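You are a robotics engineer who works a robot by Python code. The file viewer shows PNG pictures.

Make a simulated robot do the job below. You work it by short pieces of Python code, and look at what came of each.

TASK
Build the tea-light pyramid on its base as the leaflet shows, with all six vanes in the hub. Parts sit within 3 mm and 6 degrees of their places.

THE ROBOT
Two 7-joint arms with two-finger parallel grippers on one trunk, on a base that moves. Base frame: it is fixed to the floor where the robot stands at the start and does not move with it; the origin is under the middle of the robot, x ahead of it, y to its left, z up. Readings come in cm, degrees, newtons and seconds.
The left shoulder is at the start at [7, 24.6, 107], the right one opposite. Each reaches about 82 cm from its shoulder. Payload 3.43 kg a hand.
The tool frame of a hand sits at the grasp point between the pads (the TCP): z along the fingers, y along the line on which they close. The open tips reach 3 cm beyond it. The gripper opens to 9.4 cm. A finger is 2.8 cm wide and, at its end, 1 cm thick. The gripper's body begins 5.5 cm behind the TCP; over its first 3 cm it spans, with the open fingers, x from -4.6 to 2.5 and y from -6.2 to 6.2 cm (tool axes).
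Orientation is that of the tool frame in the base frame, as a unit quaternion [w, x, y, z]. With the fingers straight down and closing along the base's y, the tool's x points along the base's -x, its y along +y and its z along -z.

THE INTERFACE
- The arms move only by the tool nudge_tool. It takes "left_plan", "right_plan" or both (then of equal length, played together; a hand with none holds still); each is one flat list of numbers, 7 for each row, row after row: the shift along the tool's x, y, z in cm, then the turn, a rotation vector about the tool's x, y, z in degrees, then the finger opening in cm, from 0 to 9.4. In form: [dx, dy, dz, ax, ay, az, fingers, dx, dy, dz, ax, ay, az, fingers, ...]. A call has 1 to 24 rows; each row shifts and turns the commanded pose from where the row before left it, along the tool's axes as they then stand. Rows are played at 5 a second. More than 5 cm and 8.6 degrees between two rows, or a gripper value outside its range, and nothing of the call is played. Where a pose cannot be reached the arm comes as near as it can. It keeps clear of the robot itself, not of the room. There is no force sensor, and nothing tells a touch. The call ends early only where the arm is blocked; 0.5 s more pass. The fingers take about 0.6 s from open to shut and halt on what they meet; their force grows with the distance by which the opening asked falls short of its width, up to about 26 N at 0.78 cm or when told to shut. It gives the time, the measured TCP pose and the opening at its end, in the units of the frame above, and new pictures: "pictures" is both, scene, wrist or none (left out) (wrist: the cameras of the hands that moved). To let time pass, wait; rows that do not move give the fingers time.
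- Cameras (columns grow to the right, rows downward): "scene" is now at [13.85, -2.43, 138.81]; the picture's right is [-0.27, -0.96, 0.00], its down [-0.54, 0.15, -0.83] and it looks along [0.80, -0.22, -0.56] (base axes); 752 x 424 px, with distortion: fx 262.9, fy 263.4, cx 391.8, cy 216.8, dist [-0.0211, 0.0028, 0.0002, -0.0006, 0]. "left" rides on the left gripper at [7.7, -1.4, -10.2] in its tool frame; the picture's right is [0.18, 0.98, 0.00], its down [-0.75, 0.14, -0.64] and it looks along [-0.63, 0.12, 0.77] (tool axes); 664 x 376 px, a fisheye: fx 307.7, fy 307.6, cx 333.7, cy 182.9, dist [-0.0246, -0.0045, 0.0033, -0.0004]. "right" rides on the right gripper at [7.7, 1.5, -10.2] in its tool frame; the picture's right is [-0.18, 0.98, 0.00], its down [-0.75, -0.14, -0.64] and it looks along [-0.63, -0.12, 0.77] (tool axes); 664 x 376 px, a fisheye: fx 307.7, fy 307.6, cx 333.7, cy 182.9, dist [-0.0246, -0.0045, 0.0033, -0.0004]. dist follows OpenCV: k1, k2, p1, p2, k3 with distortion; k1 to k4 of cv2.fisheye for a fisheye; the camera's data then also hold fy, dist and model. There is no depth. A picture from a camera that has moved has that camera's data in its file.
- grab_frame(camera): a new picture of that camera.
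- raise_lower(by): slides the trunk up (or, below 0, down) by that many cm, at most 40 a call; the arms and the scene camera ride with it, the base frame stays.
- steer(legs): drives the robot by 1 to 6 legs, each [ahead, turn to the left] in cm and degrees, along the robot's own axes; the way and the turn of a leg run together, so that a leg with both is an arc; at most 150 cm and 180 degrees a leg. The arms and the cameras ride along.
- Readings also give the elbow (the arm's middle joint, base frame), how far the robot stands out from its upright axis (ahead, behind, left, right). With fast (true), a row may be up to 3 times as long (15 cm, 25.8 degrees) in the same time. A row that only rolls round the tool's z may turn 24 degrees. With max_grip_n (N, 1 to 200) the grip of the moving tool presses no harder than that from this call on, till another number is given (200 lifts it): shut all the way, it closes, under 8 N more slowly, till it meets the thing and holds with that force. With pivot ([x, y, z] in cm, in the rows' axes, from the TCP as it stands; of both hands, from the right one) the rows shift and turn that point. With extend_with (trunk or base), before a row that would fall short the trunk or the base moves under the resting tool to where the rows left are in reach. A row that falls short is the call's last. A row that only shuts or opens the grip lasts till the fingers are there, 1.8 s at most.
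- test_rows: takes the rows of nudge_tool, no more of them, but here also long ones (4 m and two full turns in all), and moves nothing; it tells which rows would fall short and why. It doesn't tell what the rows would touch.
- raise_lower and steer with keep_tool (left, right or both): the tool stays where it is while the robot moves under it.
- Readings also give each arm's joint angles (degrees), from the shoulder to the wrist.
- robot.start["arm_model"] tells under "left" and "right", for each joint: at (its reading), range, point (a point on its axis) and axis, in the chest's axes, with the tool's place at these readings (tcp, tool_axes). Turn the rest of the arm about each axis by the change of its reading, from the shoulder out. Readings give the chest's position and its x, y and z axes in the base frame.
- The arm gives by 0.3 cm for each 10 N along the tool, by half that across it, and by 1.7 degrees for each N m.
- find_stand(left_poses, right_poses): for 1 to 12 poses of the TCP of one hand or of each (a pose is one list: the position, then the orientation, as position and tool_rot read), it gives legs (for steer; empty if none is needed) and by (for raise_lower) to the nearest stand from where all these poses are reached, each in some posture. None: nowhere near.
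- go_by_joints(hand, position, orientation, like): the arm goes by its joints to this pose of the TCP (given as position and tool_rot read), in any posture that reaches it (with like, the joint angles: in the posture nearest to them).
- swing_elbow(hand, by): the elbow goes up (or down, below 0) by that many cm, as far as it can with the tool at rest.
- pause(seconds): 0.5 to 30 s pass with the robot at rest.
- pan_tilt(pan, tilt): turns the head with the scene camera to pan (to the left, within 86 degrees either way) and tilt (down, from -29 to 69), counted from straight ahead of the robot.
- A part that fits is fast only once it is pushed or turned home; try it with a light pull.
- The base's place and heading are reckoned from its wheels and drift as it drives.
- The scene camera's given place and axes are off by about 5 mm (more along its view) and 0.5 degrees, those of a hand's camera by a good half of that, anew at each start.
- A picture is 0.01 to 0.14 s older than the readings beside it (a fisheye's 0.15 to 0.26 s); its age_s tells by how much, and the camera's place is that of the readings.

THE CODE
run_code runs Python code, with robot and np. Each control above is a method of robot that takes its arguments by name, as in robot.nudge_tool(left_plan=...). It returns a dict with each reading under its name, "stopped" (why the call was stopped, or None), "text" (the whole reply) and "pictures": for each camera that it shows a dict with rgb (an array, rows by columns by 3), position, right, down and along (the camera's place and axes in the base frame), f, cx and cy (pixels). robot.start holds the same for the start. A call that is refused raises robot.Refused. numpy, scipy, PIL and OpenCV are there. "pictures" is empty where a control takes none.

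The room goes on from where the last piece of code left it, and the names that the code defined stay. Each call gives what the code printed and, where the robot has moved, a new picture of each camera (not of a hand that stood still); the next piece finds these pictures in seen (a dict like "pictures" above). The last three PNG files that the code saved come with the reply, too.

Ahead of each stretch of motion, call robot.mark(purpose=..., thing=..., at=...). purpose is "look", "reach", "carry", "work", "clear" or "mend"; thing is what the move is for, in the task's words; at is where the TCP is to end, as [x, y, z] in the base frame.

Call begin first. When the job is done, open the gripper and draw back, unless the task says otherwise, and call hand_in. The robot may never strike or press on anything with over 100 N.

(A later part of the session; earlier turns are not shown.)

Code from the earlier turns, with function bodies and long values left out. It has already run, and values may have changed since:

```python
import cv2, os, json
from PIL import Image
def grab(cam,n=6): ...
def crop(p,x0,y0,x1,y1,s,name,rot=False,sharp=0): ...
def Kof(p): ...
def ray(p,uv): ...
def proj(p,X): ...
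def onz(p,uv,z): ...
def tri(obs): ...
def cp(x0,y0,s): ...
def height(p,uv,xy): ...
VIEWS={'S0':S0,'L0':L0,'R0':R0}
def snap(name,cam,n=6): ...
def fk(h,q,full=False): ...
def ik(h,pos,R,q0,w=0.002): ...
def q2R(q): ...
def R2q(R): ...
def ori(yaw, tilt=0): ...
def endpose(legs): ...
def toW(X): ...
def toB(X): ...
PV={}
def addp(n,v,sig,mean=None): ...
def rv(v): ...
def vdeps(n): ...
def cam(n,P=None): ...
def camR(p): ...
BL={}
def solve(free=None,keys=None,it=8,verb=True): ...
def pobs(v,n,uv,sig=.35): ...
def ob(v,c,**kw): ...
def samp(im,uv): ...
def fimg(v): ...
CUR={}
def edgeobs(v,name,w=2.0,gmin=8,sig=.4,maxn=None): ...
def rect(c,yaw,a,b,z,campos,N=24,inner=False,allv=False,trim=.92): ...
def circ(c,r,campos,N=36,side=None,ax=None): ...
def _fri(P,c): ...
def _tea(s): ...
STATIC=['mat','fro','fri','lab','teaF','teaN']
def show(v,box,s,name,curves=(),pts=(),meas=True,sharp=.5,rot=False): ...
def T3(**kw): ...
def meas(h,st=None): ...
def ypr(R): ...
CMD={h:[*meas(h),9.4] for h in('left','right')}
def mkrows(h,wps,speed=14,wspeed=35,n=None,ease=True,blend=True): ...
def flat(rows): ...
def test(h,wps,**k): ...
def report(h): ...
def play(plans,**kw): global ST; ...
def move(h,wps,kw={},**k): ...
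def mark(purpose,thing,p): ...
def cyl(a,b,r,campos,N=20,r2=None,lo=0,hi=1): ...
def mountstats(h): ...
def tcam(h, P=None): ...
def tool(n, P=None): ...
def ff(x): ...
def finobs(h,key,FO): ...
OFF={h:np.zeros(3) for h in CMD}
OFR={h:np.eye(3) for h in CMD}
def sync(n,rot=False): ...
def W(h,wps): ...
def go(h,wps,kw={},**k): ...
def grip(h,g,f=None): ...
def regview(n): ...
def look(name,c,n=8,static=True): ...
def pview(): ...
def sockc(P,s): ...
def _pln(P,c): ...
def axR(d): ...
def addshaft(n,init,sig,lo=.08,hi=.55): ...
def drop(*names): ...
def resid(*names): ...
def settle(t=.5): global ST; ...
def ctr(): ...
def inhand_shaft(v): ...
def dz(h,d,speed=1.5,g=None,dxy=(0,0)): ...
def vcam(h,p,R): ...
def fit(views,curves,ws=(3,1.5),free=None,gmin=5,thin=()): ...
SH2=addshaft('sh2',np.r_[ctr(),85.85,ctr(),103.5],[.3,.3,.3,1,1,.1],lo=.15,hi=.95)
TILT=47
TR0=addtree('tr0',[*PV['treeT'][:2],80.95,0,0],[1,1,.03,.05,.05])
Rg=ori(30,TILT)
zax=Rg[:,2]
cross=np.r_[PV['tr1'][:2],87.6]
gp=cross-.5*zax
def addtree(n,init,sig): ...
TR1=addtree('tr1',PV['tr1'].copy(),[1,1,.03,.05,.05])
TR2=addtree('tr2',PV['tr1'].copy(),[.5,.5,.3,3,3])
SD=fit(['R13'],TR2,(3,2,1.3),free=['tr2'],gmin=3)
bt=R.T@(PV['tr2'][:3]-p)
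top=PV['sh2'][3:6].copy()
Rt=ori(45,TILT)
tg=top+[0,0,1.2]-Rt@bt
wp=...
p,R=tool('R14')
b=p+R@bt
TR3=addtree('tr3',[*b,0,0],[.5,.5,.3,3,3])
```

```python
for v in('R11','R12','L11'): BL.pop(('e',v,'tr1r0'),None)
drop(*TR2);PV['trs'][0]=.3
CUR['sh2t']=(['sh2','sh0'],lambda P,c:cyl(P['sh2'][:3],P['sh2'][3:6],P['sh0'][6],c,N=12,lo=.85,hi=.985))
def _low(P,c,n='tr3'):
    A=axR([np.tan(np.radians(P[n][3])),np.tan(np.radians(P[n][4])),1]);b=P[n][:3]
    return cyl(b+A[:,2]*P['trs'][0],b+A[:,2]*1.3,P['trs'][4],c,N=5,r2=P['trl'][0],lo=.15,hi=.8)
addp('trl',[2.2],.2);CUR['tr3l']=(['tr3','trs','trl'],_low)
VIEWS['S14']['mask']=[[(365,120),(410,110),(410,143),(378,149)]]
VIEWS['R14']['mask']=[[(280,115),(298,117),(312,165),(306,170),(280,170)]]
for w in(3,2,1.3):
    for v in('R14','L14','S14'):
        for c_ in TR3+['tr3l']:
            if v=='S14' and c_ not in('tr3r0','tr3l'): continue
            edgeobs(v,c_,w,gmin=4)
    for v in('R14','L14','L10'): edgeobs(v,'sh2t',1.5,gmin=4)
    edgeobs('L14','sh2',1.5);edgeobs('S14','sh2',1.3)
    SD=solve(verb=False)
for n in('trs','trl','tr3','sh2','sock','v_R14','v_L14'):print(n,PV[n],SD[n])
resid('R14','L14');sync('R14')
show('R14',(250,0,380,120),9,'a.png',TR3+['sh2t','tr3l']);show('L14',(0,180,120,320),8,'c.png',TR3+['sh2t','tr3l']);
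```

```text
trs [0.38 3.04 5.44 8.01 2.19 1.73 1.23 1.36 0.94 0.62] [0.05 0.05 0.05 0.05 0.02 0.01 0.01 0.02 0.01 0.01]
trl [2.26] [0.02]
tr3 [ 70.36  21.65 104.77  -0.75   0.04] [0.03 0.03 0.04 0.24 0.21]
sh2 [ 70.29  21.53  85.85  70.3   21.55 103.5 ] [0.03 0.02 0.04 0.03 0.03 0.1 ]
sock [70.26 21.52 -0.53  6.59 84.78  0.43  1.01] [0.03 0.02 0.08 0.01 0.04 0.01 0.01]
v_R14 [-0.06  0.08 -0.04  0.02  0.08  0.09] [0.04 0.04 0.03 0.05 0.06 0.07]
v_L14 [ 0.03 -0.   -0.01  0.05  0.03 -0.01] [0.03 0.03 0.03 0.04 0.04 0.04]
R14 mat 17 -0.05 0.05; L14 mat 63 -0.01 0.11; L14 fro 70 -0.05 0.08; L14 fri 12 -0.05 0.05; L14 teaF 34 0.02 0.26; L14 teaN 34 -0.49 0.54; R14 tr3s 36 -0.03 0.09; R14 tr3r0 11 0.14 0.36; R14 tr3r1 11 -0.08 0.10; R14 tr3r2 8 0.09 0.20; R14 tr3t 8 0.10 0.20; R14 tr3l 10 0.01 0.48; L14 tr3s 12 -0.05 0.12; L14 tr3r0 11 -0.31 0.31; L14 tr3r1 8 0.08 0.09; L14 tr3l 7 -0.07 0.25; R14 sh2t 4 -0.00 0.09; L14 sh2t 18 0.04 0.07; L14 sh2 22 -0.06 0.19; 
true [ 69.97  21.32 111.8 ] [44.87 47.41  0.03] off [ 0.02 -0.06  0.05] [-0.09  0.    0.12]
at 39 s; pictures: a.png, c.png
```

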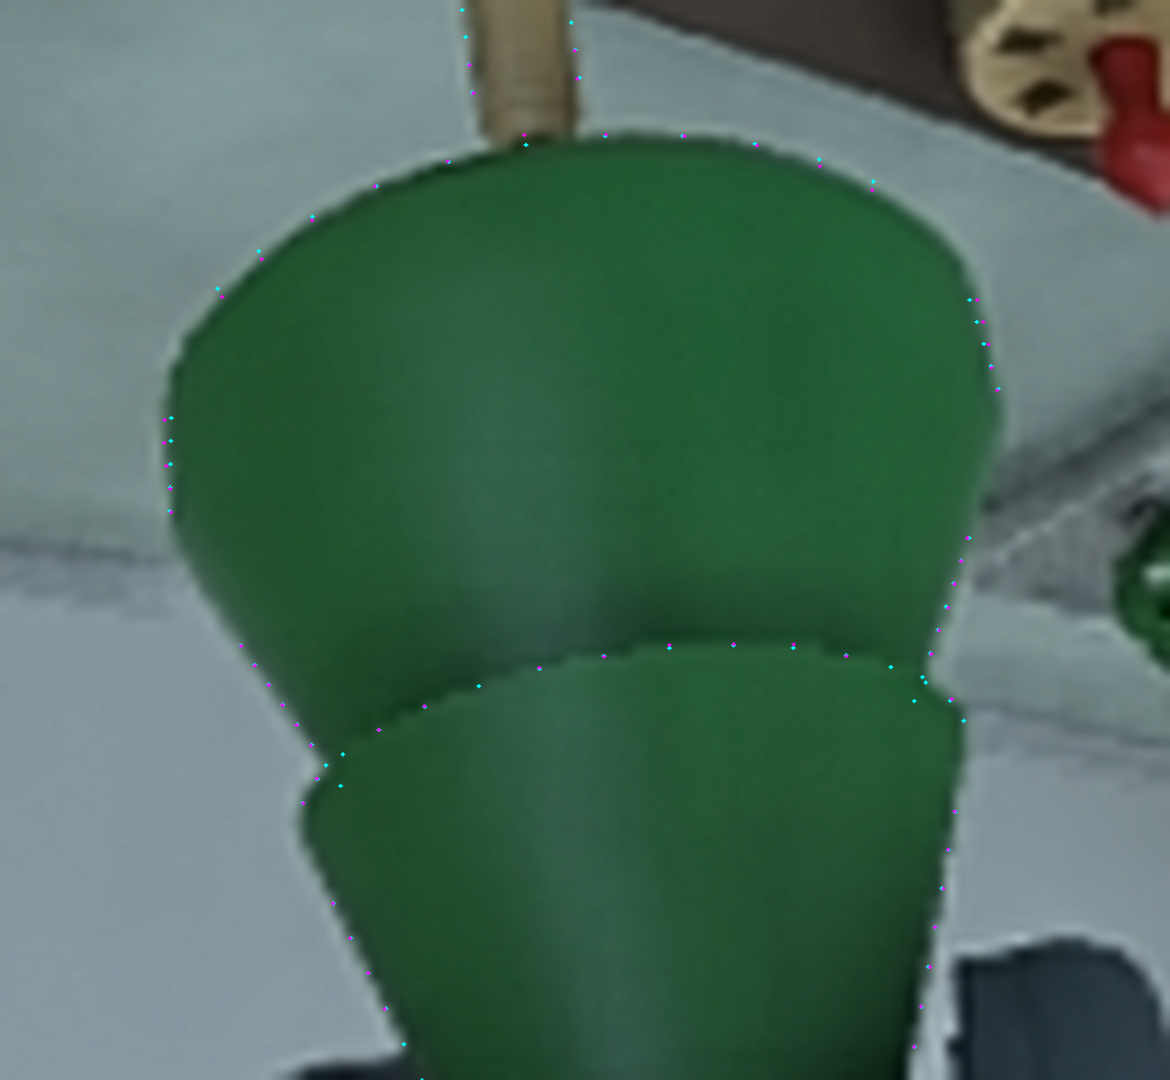

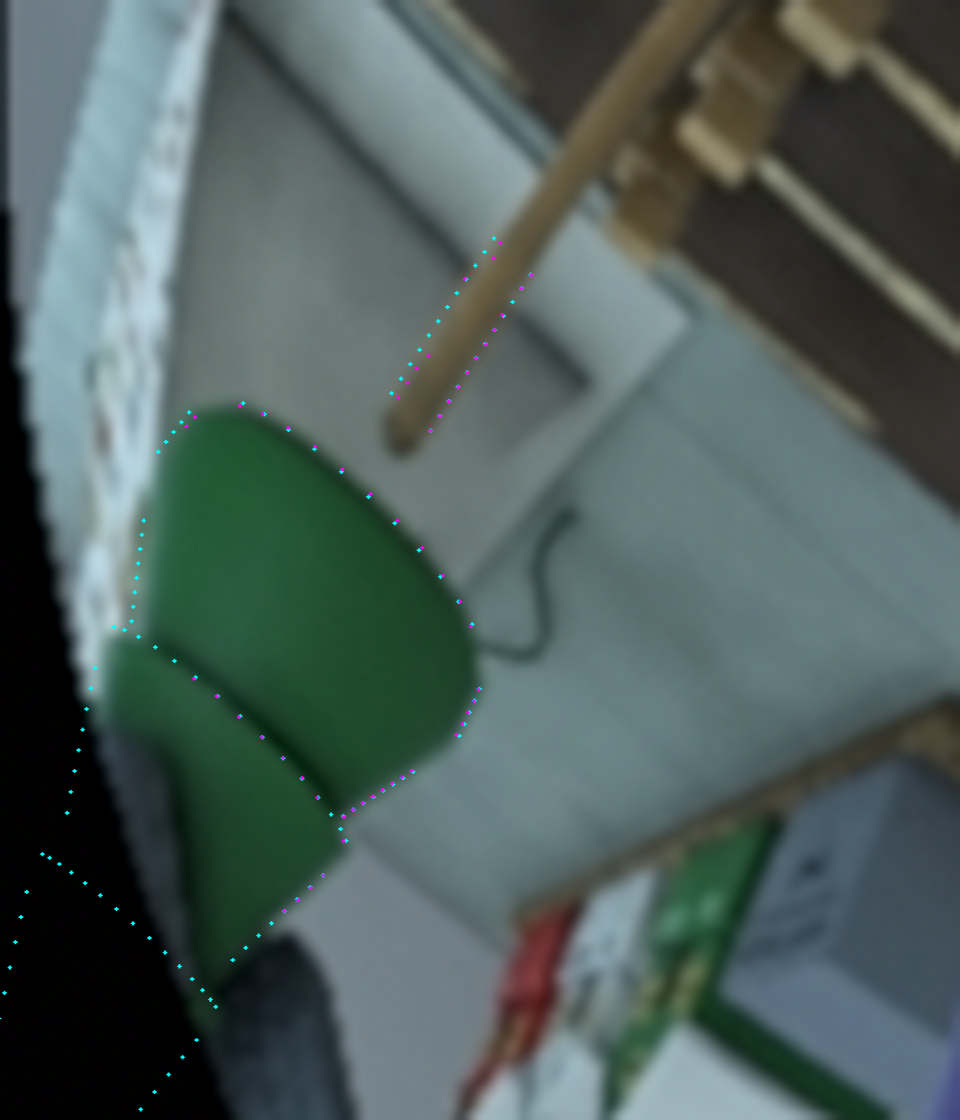

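```python
p0=CMD['right'][0].copy()
move('right',[(p0+[-.05,-.09,-.4],None,0),(p0+[-.05,-.09,-3.2],None,0)],speed=2.5)
settle();look('R15','right');sync('R15');look('L15','left')
def treefit(n,vr,vl):
    p,R=tool(vr);T_=addtree(n,[*(p+R@bt),0,0],[.5,.5,.5,3,3]);VIEWS[vr]['mask']=VIEWS['R14']['mask']
    SD=fit([vr,vl],T_,(3,2,1.3),free=[n],gmin=4);print('tree',PV[n],'in tool',R.T@(PV[n][:3]-p));return T_
p,R=tool('R14');bt=R.T@(PV['tr3'][:3]-p);print(bt)
T_=treefit('tr4','R15','L15')
show('R15',(230,0,400,210),5,'a.png',T_+['sh2']);show('L15',(0,90,180,300),5,'c.png',T_+SH2);
```

```text
right at [ 69.86  21.26 108.53] ypr [44.97 47.52 -0.05] w 2.72 | meas-cmd [-0.09  0.1  -0.13] [ 0.14 -0.11 -0.07] | q [141.2, 36.1, 61.9, 116.0, -66.6, -43.6, 48.0] chest z 107.01 t 41.6
R15 corr [-0.01  0.03  0.03  0.07 -0.03  0.03]
true [ 69.87  21.31 108.56] [44.85 47.52 -0.04] off [ 0.07 -0.15  0.1 ] [-0.13  0.1   0.18]
L15 corr [ 0.03 -0.01 -0.03  0.04  0.02 -0.01]
[ 4.83 -0.04  5.13]
tree [ 70.3   21.66 101.54  -1.18  -0.27] in tool [ 4.81 -0.05  5.15]
at 42 s; pictures: scene, right, a.png, c.png
```

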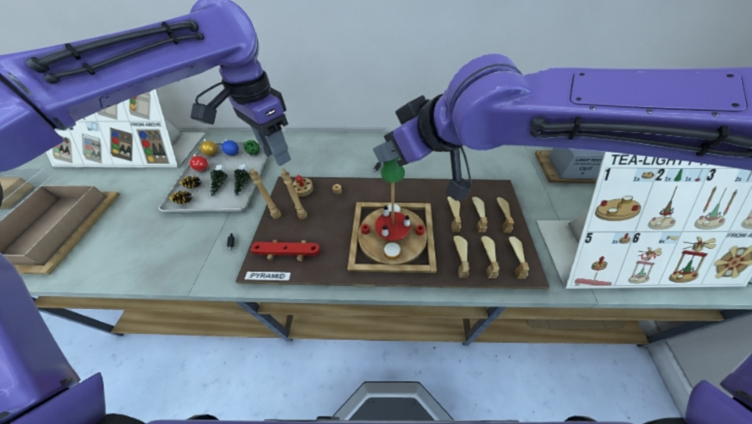

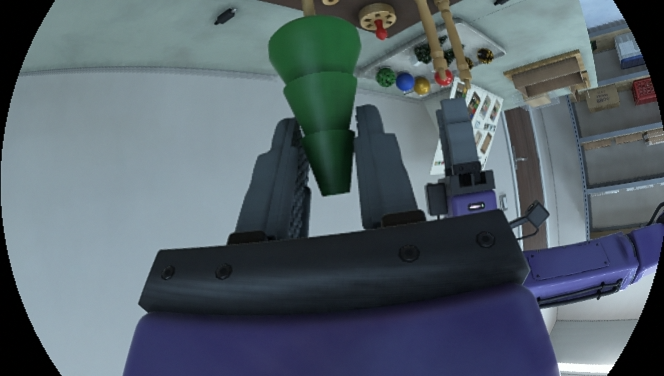

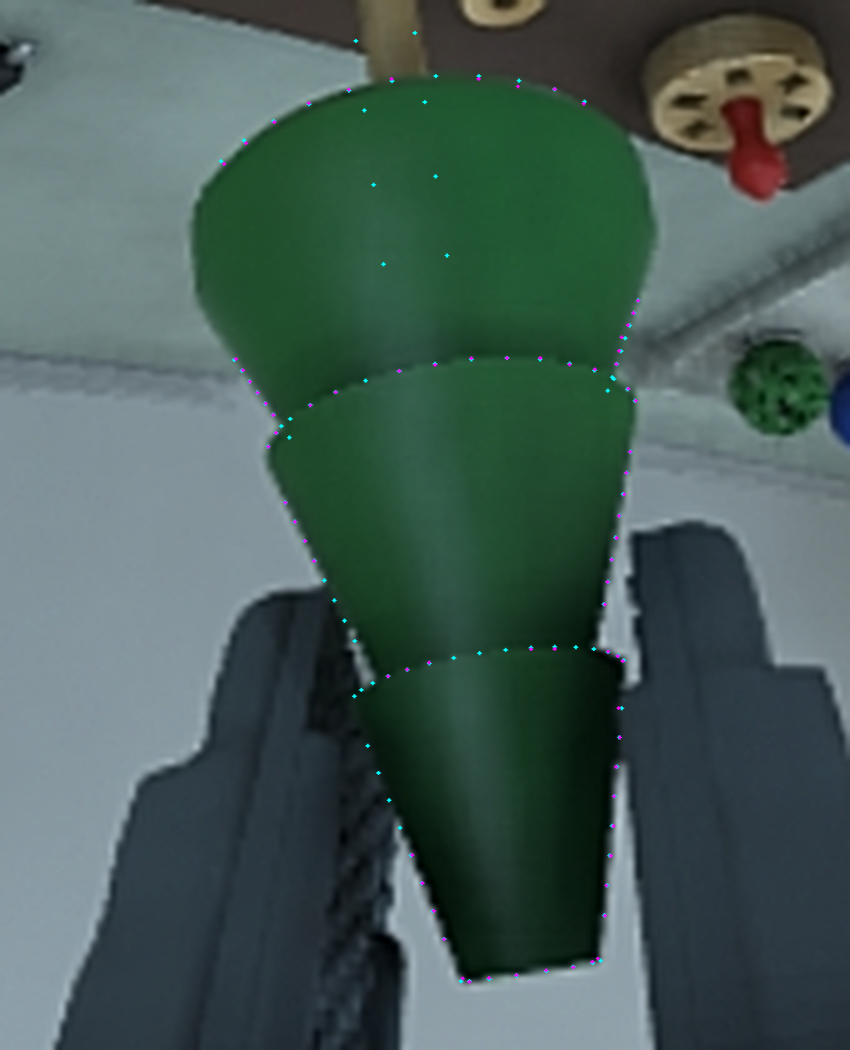

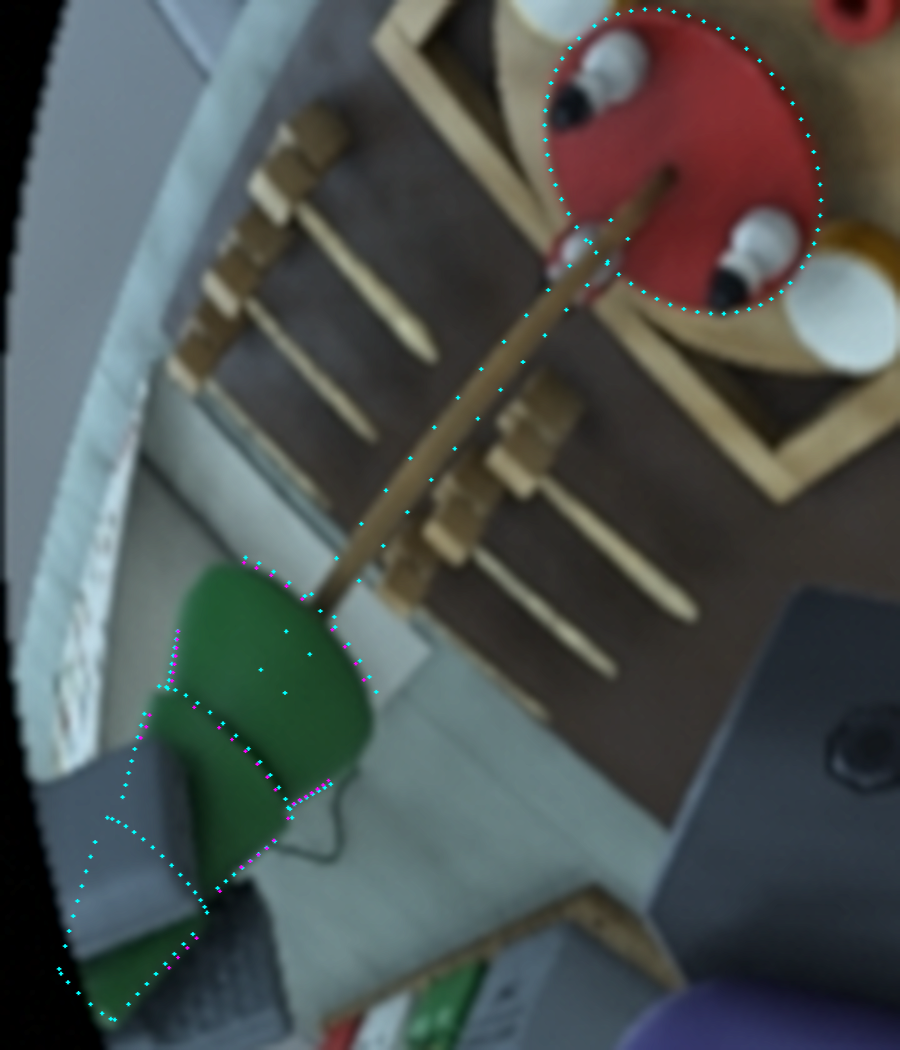

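```python
def pivot(h,pt,rvec,shift=(0,0,0)):
    """commanded pose turned about the (true) world point pt"""
    D=rv(rvec);q=np.array(pt)+OFF[h];return D@(CMD[h][0]-q)+q+np.array(shift,float),D@CMD[h][1]
b=PV['tr4'][:3];p1,R1=pivot('right',b,[-.15,.8,0],[0,-.07,0])
move('right',[(p1+[0,0,-1.2],R1,0),(p1+[0,0,86.75-b[2]],R1,0)],speed=5)
settle();look('R16','right');sync('R16');look('L16','left');look('S16','scene',4)
T_=treefit('tr5','R16','L16')
show('R16',(200,0,460,240),4,'a.png',T_+SH2);show('L16',(20,60,200,270),5,'c.png',T_+SH2);show('S16',(350,140,460,260),7,'b.png');
```

```text
right at [70.01 21.1  93.96] ypr [44.77 46.44  0.43] w 2.68 | meas-cmd [-0.03 -0.01  0.08] [-0.25  0.09  0.08] | q [128.3, 32.7, 52.2, 121.6, -106.6, -32.1, 71.7] chest z 106.84 t 45.9
R16 corr [ 0.02 -0.04  0.03  0.02  0.01  0.05]
true [70.   21.06 93.98] [44.86 46.45  0.46] off [ 0.04  0.05 -0.1 ] [ 0.22 -0.09 -0.19]
L16 corr [ 0.03  0.01 -0.02  0.03  0.03 -0.01]
S16 corr [ 0.02 -0.02  0.    0.01  0.01 -0.01]
tree [70.37 21.42 86.89 -0.69 -0.53] in tool [ 4.78 -0.05  5.25]
at 46 s; pictures: scene, right, a.png, c.png, b.png
```

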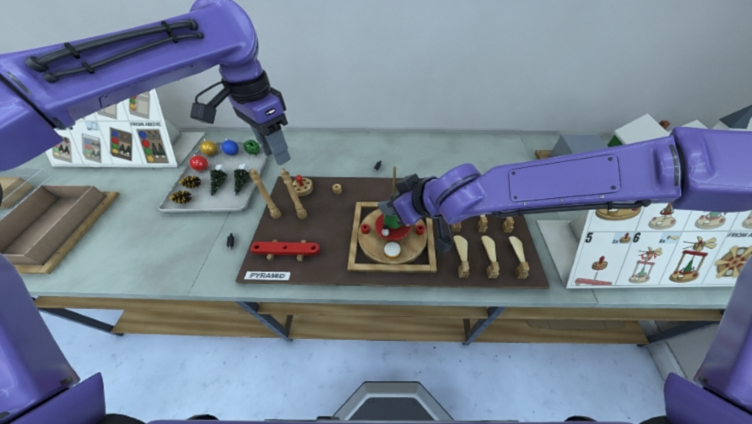

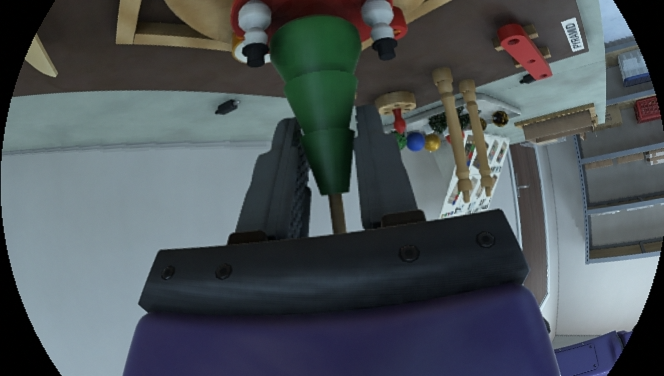

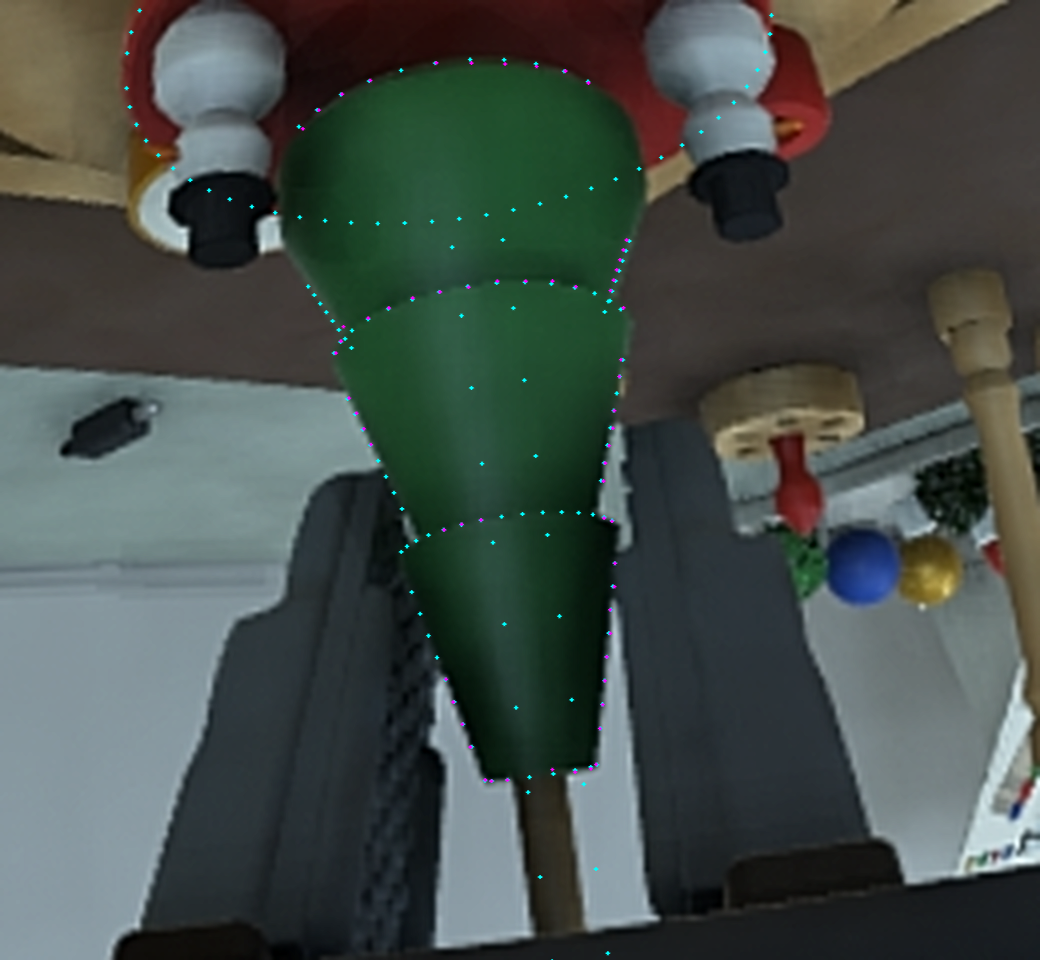

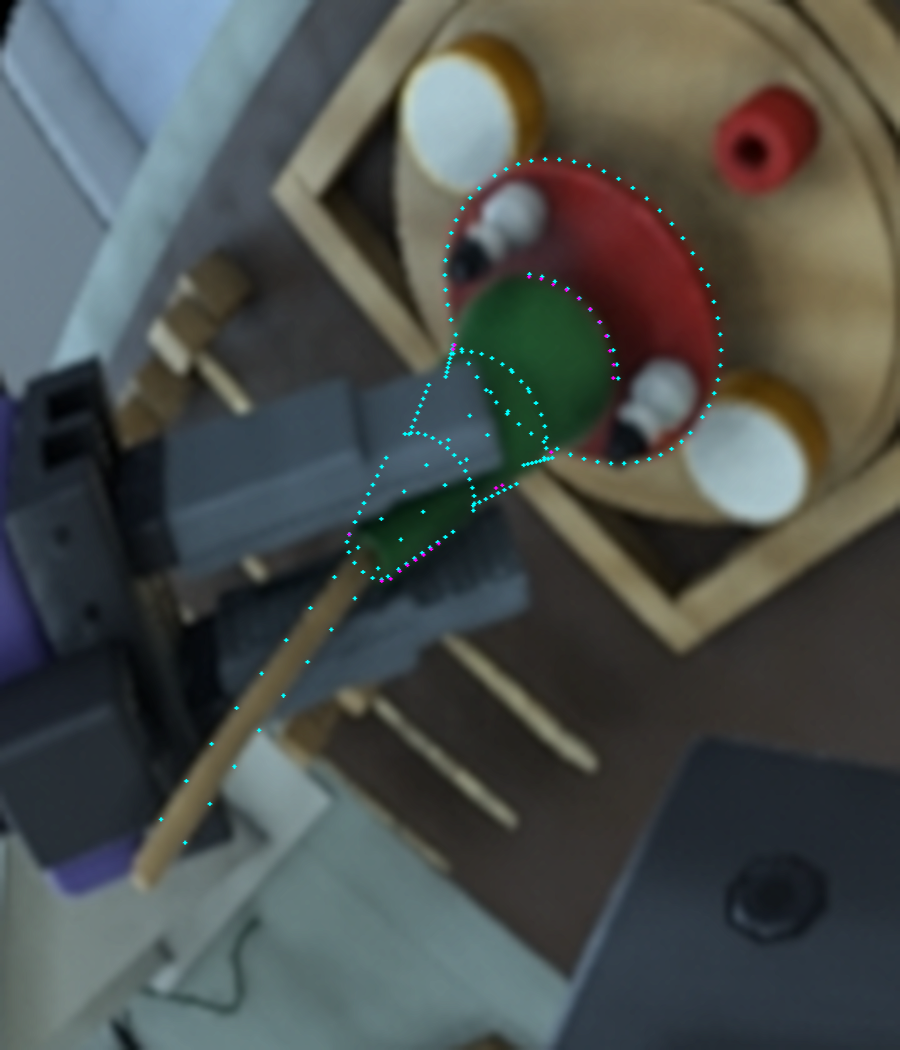

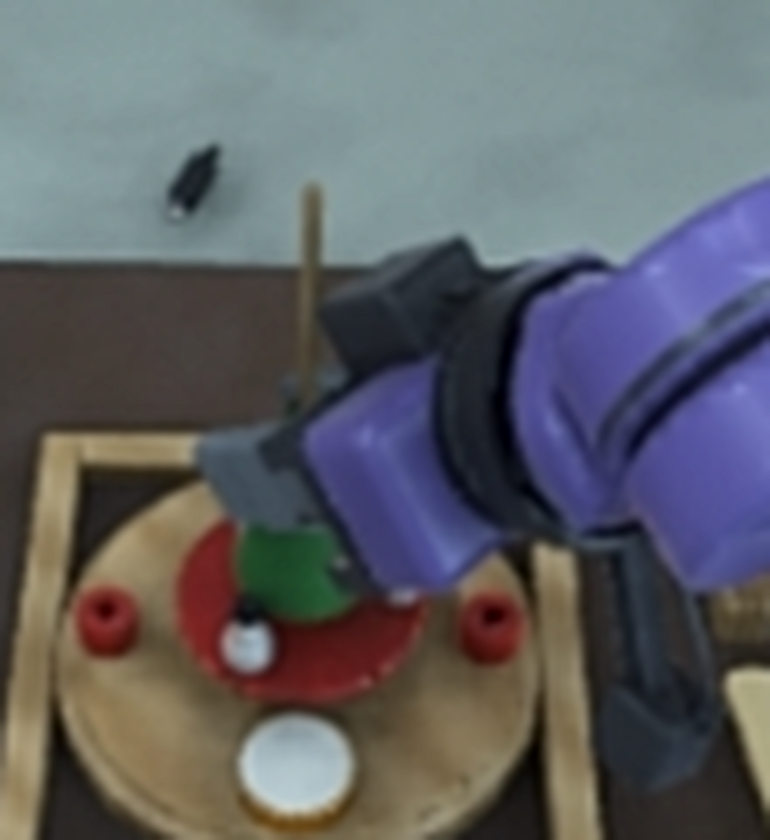

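```python
dz('right',-.8,dxy=(-.02,.17),speed=1.5);settle();look('R17','right');sync('R17');look('L17','left')
T_=treefit('tr6','R17','L17')
show('R17',(200,0,460,240),4,'a.png',T_+SH2);
```

```text
right at [70.   21.28 93.11] ypr [44.77 46.44  0.43] w 2.68 | meas-cmd [-0.03  0.    0.03] [-0.25  0.09  0.08] | q [126.7, 32.4, 52.4, 121.4, -109.2, -32.5, 73.6] chest z 106.84 t 47.7
R17 corr [ 0.02 -0.07  0.04  0.02  0.05 -0.01]
true [70.   21.24 93.14] [44.83 46.44  0.47] off [ 0.02  0.04 -0.07] [ 0.23 -0.1  -0.17]
L17 corr [ 0.03  0.   -0.03  0.03  0.02 -0.01]
tree [70.39 21.59 86.07 -0.98 -0.67] in tool [ 4.77 -0.06  5.25]
at 48 s; pictures: scene, right, a.png
```

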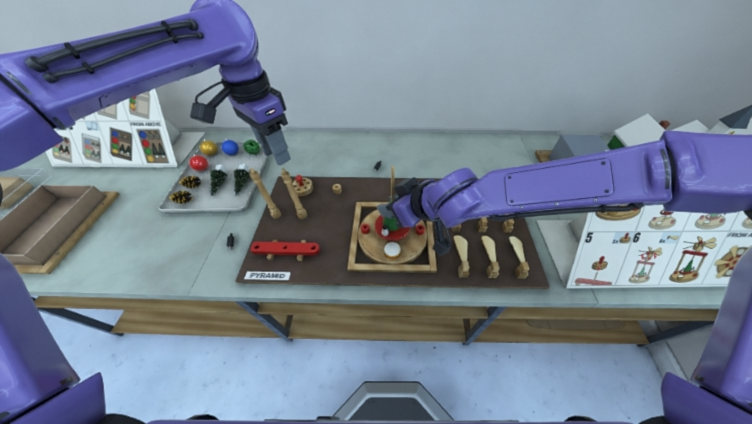

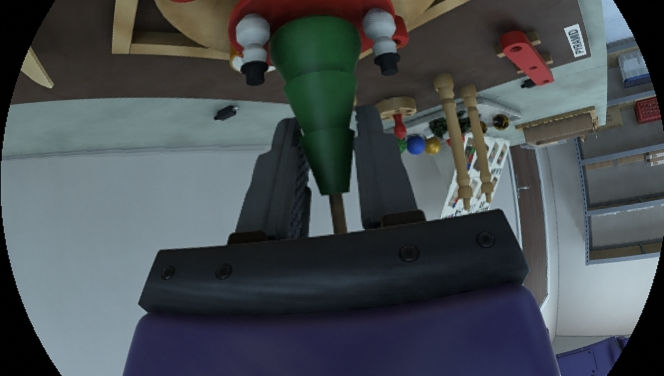

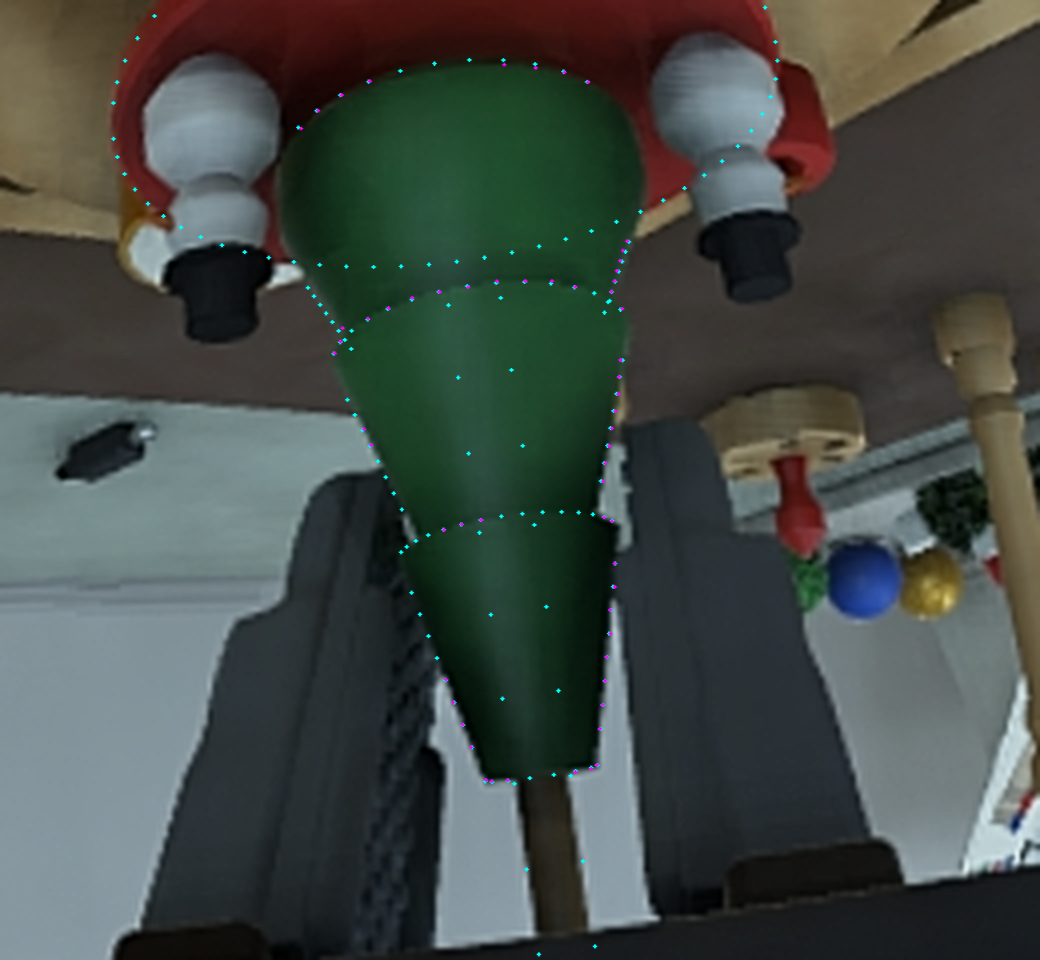

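```python
dz('right',-.35,speed=1.5);settle();look('R18','right');sync('R18');look('L18','left')
T_=treefit('tr7','R18','L18')
show('R18',(200,0,460,240),4,'a.png',T_+SH2);
```

```text
right at [70.15 21.3  92.71] ypr [44.91 46.43  0.37] w 2.67 | meas-cmd [ 0.13  0.02 -0.02] [-0.28  0.06  0.18] | q [126.1, 32.4, 52.4, 121.3, -110.2, -32.6, 74.2] chest z 106.84 t 49.1
R18 corr [-0.07 -0.08  0.13 -0.04  0.05  0.03]
true [70.06 21.24 92.82] [44.88 46.5   0.45] off [-0.04  0.04 -0.09] [ 0.2  -0.05 -0.2 ]
L18 corr [ 0.03  0.01 -0.04  0.02  0.02 -0.02]
tree [70.34 21.55 85.74 -0.16 -0.2 ] in tool [ 4.85 -0.02  5.17]
at 50 s; pictures: scene, right, a.png
```

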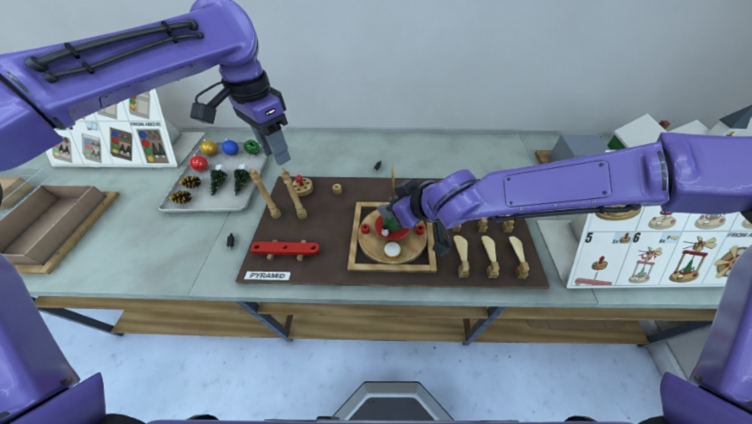

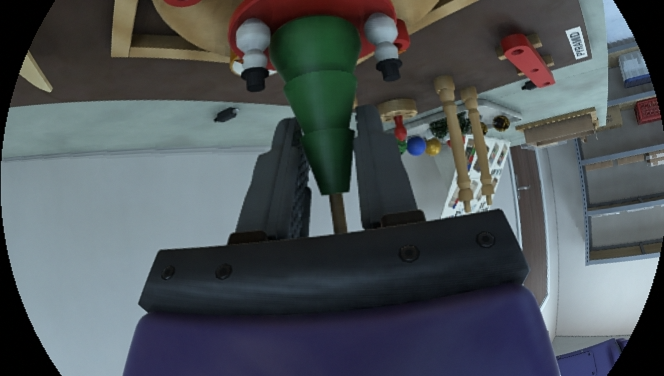

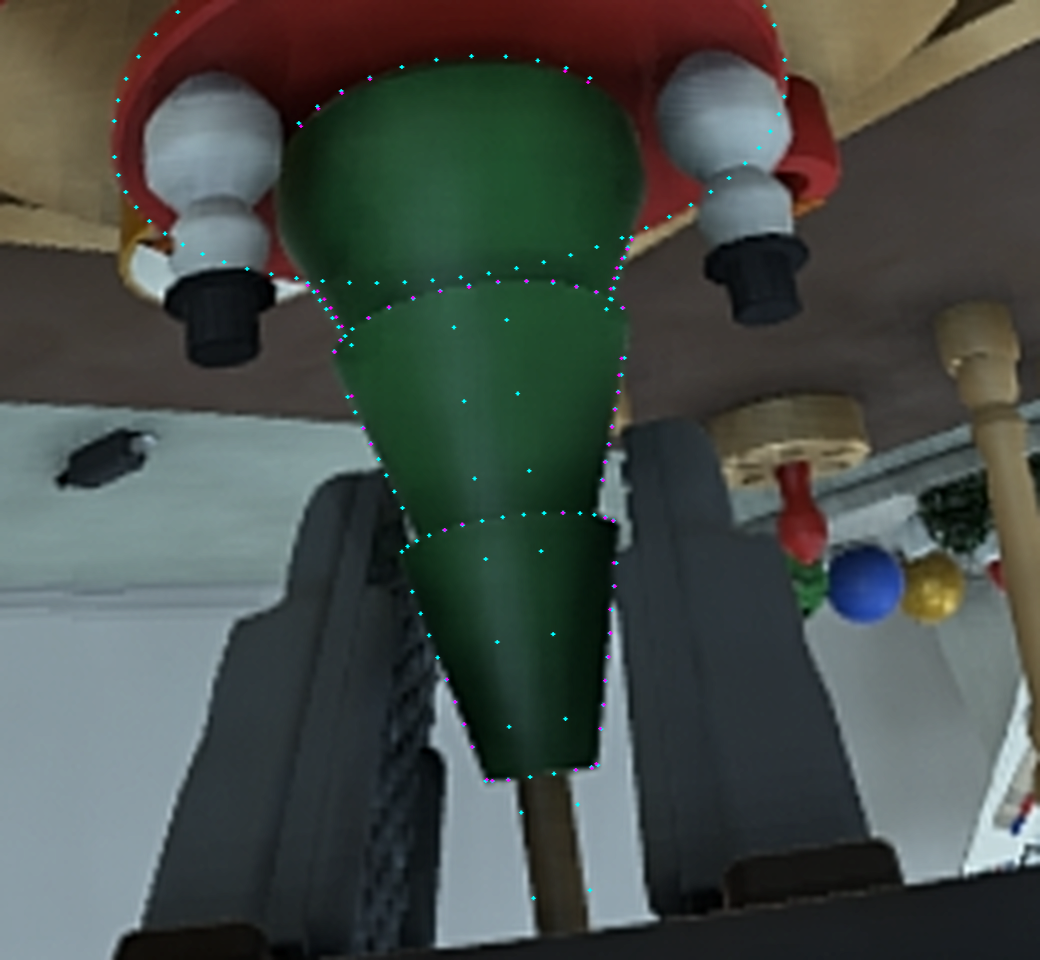

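```python
C=ctr();key=np.array([sockc(PV,-1),sockc(PV,1),sockc(PV,-1)+[0,0,15],sockc(PV,1)+[0,0,15],[*C,103.5],[*C,107]])
for pos in([60.5,-1.2,100],[60.5,-1.2,104],[60.5,-7.8,100],[60.5,-7.8,104],[73,-7.8,100],[73,-1.2,104]):
    for yaw,tl in((0,0),(15,0),(0,15)):
        c=vcam('right',pos,ori(yaw,tl));print(pos,yaw,tl,' '.join('(%d,%d)'%tuple(u) for u in proj(c,key)))
print('leaflet',T3(S2=np.array([605.5,150.5]),R2=np.array([133.,287.])))
show('R2',(90,240,170,320),8,'a.png');show('S2',(575,130,655,210),8,'b.png');
```

```text
[60.5, -1.2, 100] 0 0 (497,133) (582,125) (568,241) (656,210) (640,257) (658,292)
[60.5, -1.2, 100] 15 0 (469,165) (550,174) (522,278) (607,265) (586,305) (599,338)
[60.5, -1.2, 100] 0 15 (493,89) (580,86) (556,214) (645,189) (623,238) (635,275)
[60.5, -1.2, 104] 0 0 (483,115) (565,109) (547,205) (636,183) (618,222) (637,253)
[60.5, -1.2, 104] 15 0 (458,146) (537,156) (507,241) (592,237) (571,269) (585,300)
[60.5, -1.2, 104] 0 15 (478,68) (563,67) (538,173) (628,157) (606,198) (621,233)
[60.5, -7.8, 100] 0 0 (544,128) (613,122) (620,224) (683,198) (675,238) (692,267)
[60.5, -7.8, 100] 15 0 (514,170) (579,178) (572,271) (633,259) (621,293) (633,322)
[60.5, -7.8, 100] 0 15 (541,87) (611,86) (608,200) (672,180) (659,222) (671,254)
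[60.5, -7.8, 104] 0 0 (528,111) (596,107) (598,192) (664,174) (655,207) (673,234)
[60.5, -7.8, 104] 15 0 (501,151) (566,161) (556,239) (619,235) (606,263) (619,289)
[60.5, -7.8, 104] 0 15 (525,66) (595,68) (590,164) (656,151) (644,187) (658,217)
[73, -7.8, 100] 0 0 (557,21) (630,33) (675,88) (725,95) (735,118) (764,148)
[73, -7.8, 100] 15 0 (553,75) (616,102) (650,162) (692,176) (699,199) (720,230)
[73, -7.8, 100] 0 15 (565,-13) (640,6) (682,94) (729,99) (736,135) (758,175)
[73, -1.2, 104] 0 0 (485,10) (577,18) (583,57) (673,69) (672,87) (707,116)
[73, -1.2, 104] 15 0 (487,48) (570,76) (575,116) (650,144) (648,160) (675,192)
[73, -1.2, 104] 0 15 (488,-34) (585,-18) (594,47) (682,63) (679,92) (709,134)
leaflet (array([ 73.7 , -18.86, 105.01]), np.float64(0.88))
at 50 s; pictures: a.png, b.png
```

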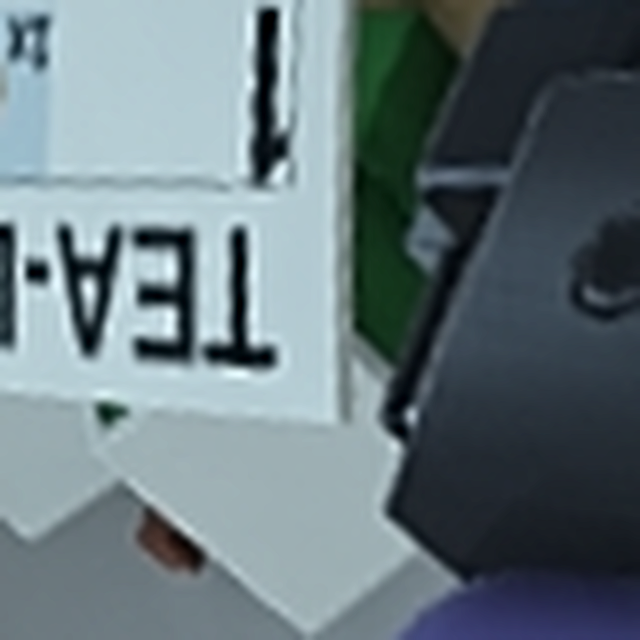

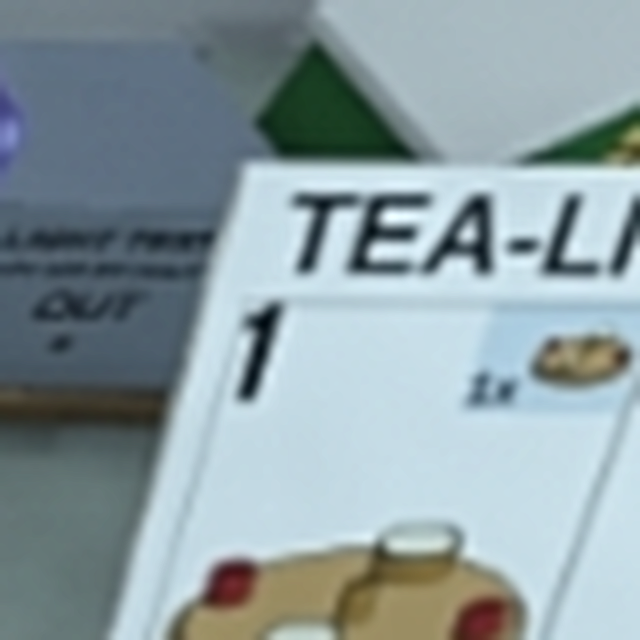

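```python
p,R=tool('R18');zax=R[:,2];OFR['right']=np.eye(3)
wait=np.array([60.5,-2,100.])
mark('clear','tree',wait)
grip('right',3.7)
wp=[(p-2*zax,None,4.4),(p-6.5*zax,ori(44,46),4.4),(np.array([62.5,10,99.6]),ori(33,36),3.5),(wait,ori(5,10),2.6)]
go('right',wp,speed=13,wspeed=35)
settle();look('R19','right');sync('R19');look('L19','left');look('S19','scene',4)
show('R19',(430,40,664,300),4,'a.png',SH2+STATIC);show('L19',(20,60,200,270),5,'c.png',SH2);show('R19',(200,0,480,160),5,'b.png');
```

```text
right at [70.16 21.29 92.68] ypr [44.91 46.43  0.37] w 3.66 | meas-cmd [ 0.14  0.01 -0.05] [-0.28  0.06  0.18] | q [126.0, 32.4, 52.4, 121.3, -110.3, -32.6, 74.2] chest z 106.83 t 50.2
right at [60.48 -1.95 99.85] ypr [ 5.13  9.92 -0.01] w 2.71 | meas-cmd [ 0.02  0.01 -0.06] [-0.01  0.08  0.13] | q [153.3, 64.3, 45.9, 130.4, -40.4, -97.2, 81.1] chest z 106.83 t 53.7
R19 corr [-0.01  0.02  0.13 -0.   -0.03 -0.01]
true [60.49 -1.94 99.98] [ 5.13  9.99 -0.05] off [-0.03 -0.02 -0.08] [ 0.05 -0.   -0.12]
L19 corr [ 0.03 -0.01 -0.02  0.04  0.02 -0.01]
S19 corr [ 0.02 -0.02 -0.    0.02  0.01  0.01]
at 54 s; pictures: scene, right, a.png, c.png, b.png
```

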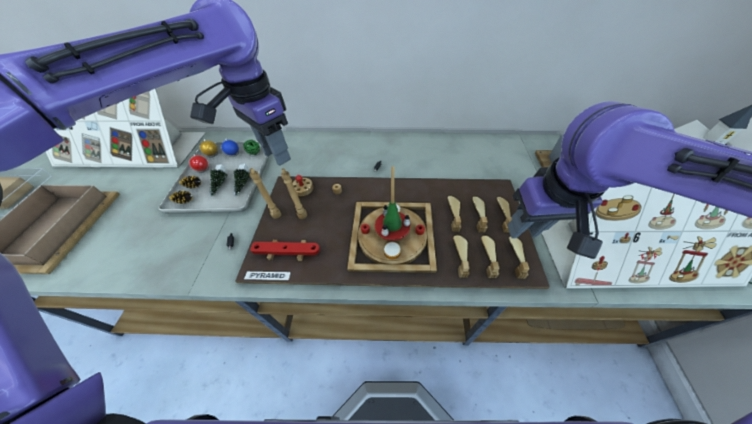

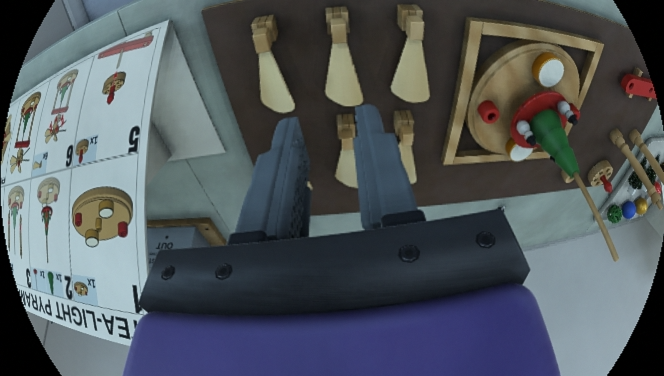

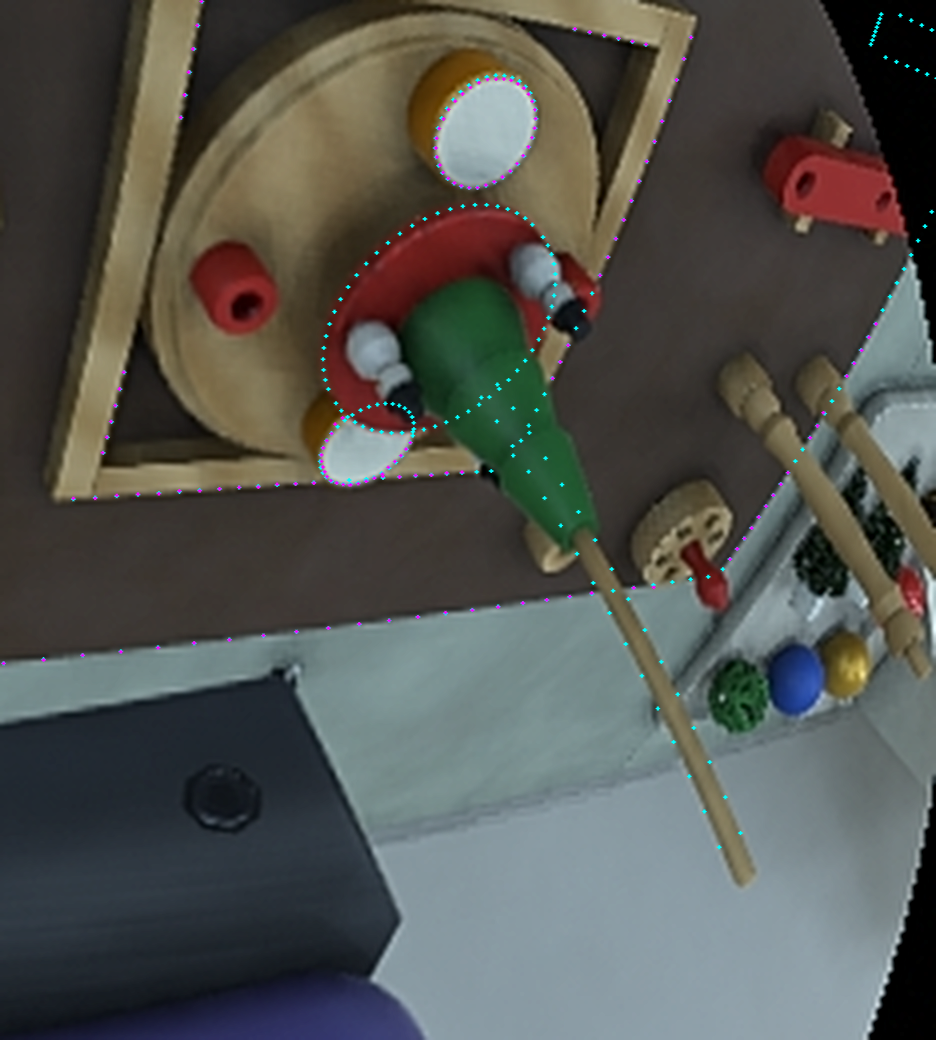

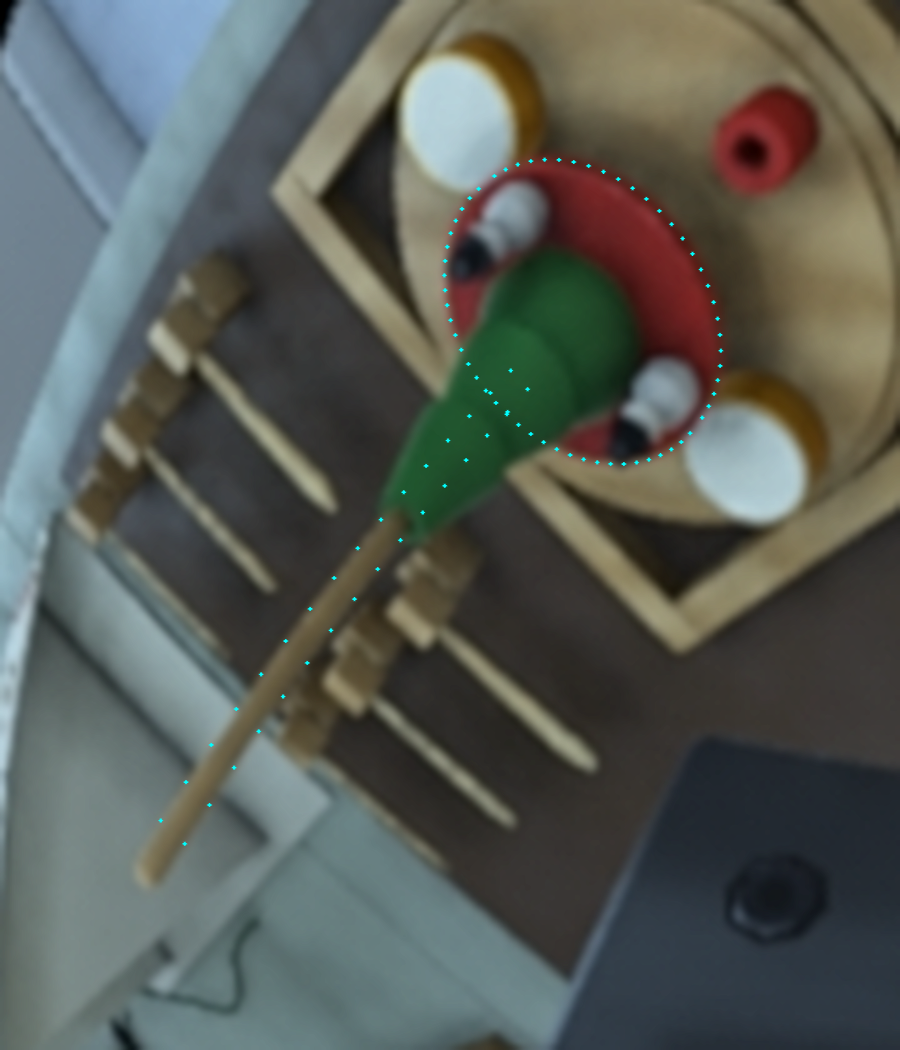

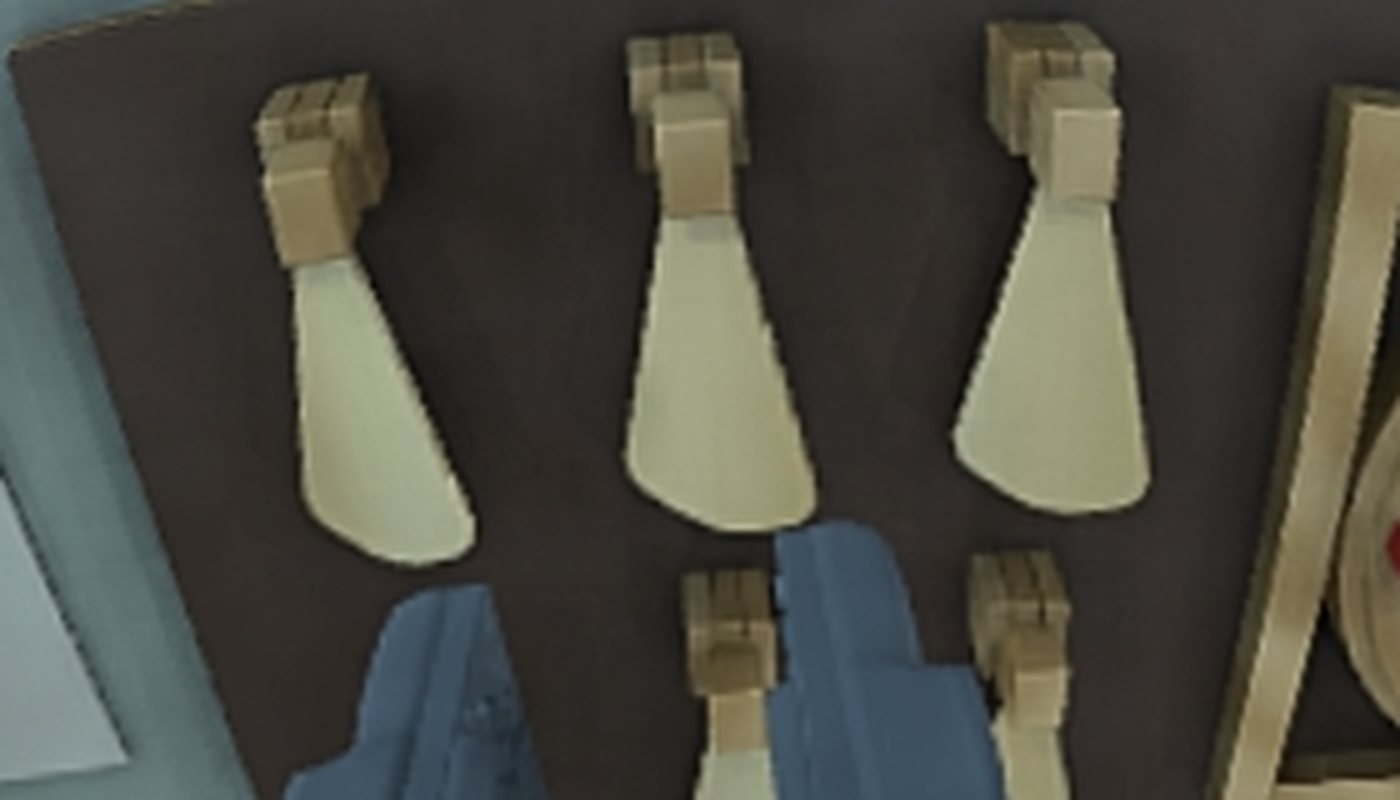

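```python
def rectify(v,base,zr,xr,ppc=60,d=None):
    """view resampled on the upright plane through base that faces the camera"""
    c=cam(v);base=np.array(base,float);w=base-c['position'];w[2]=0;w/=np.linalg.norm(w);u=np.array([w[1],-w[0],0]) if d is None else np.array(d,float)
    xs=np.arange(xr[0],xr[1],1/ppc);zs=np.arange(zr[1],zr[0],-1/ppc);Xg,Zg=np.meshgrid(xs,zs)
    X=np.array([base[0],base[1],0])+Xg[...,None]*u+Zg[...,None]*np.array([0,0,1.])
    uv=proj(c,X.reshape(-1,3)).reshape(*Xg.shape,2).astype(np.float32)
    im=cv2.remap(c['rgb'],uv[...,0],uv[...,1],cv2.INTER_LANCZOS4);im=np.clip(im*1.4,0,255).astype(np.uint8)
    for z in np.arange(np.ceil(zr[0]),zr[1]):
        y=int(round((zr[1]-z)*ppc));cv2.line(im,(0,y),(12,y),(255,255,0),1);cv2.putText(im,'%d'%z,(14,y+4),0,.4,(255,255,0),1)
    x=int(round(-xr[0]*ppc));im[::6,x]=(255,0,0)
    return im
Image.fromarray(np.hstack([rectify(v,PV['pRt'],(80,98.5),(-2,2)) for v in('R12','R16','R18','R14','L7','R19')])).save('a.png')
```

```text
at 54 s; pictures: a.png
```

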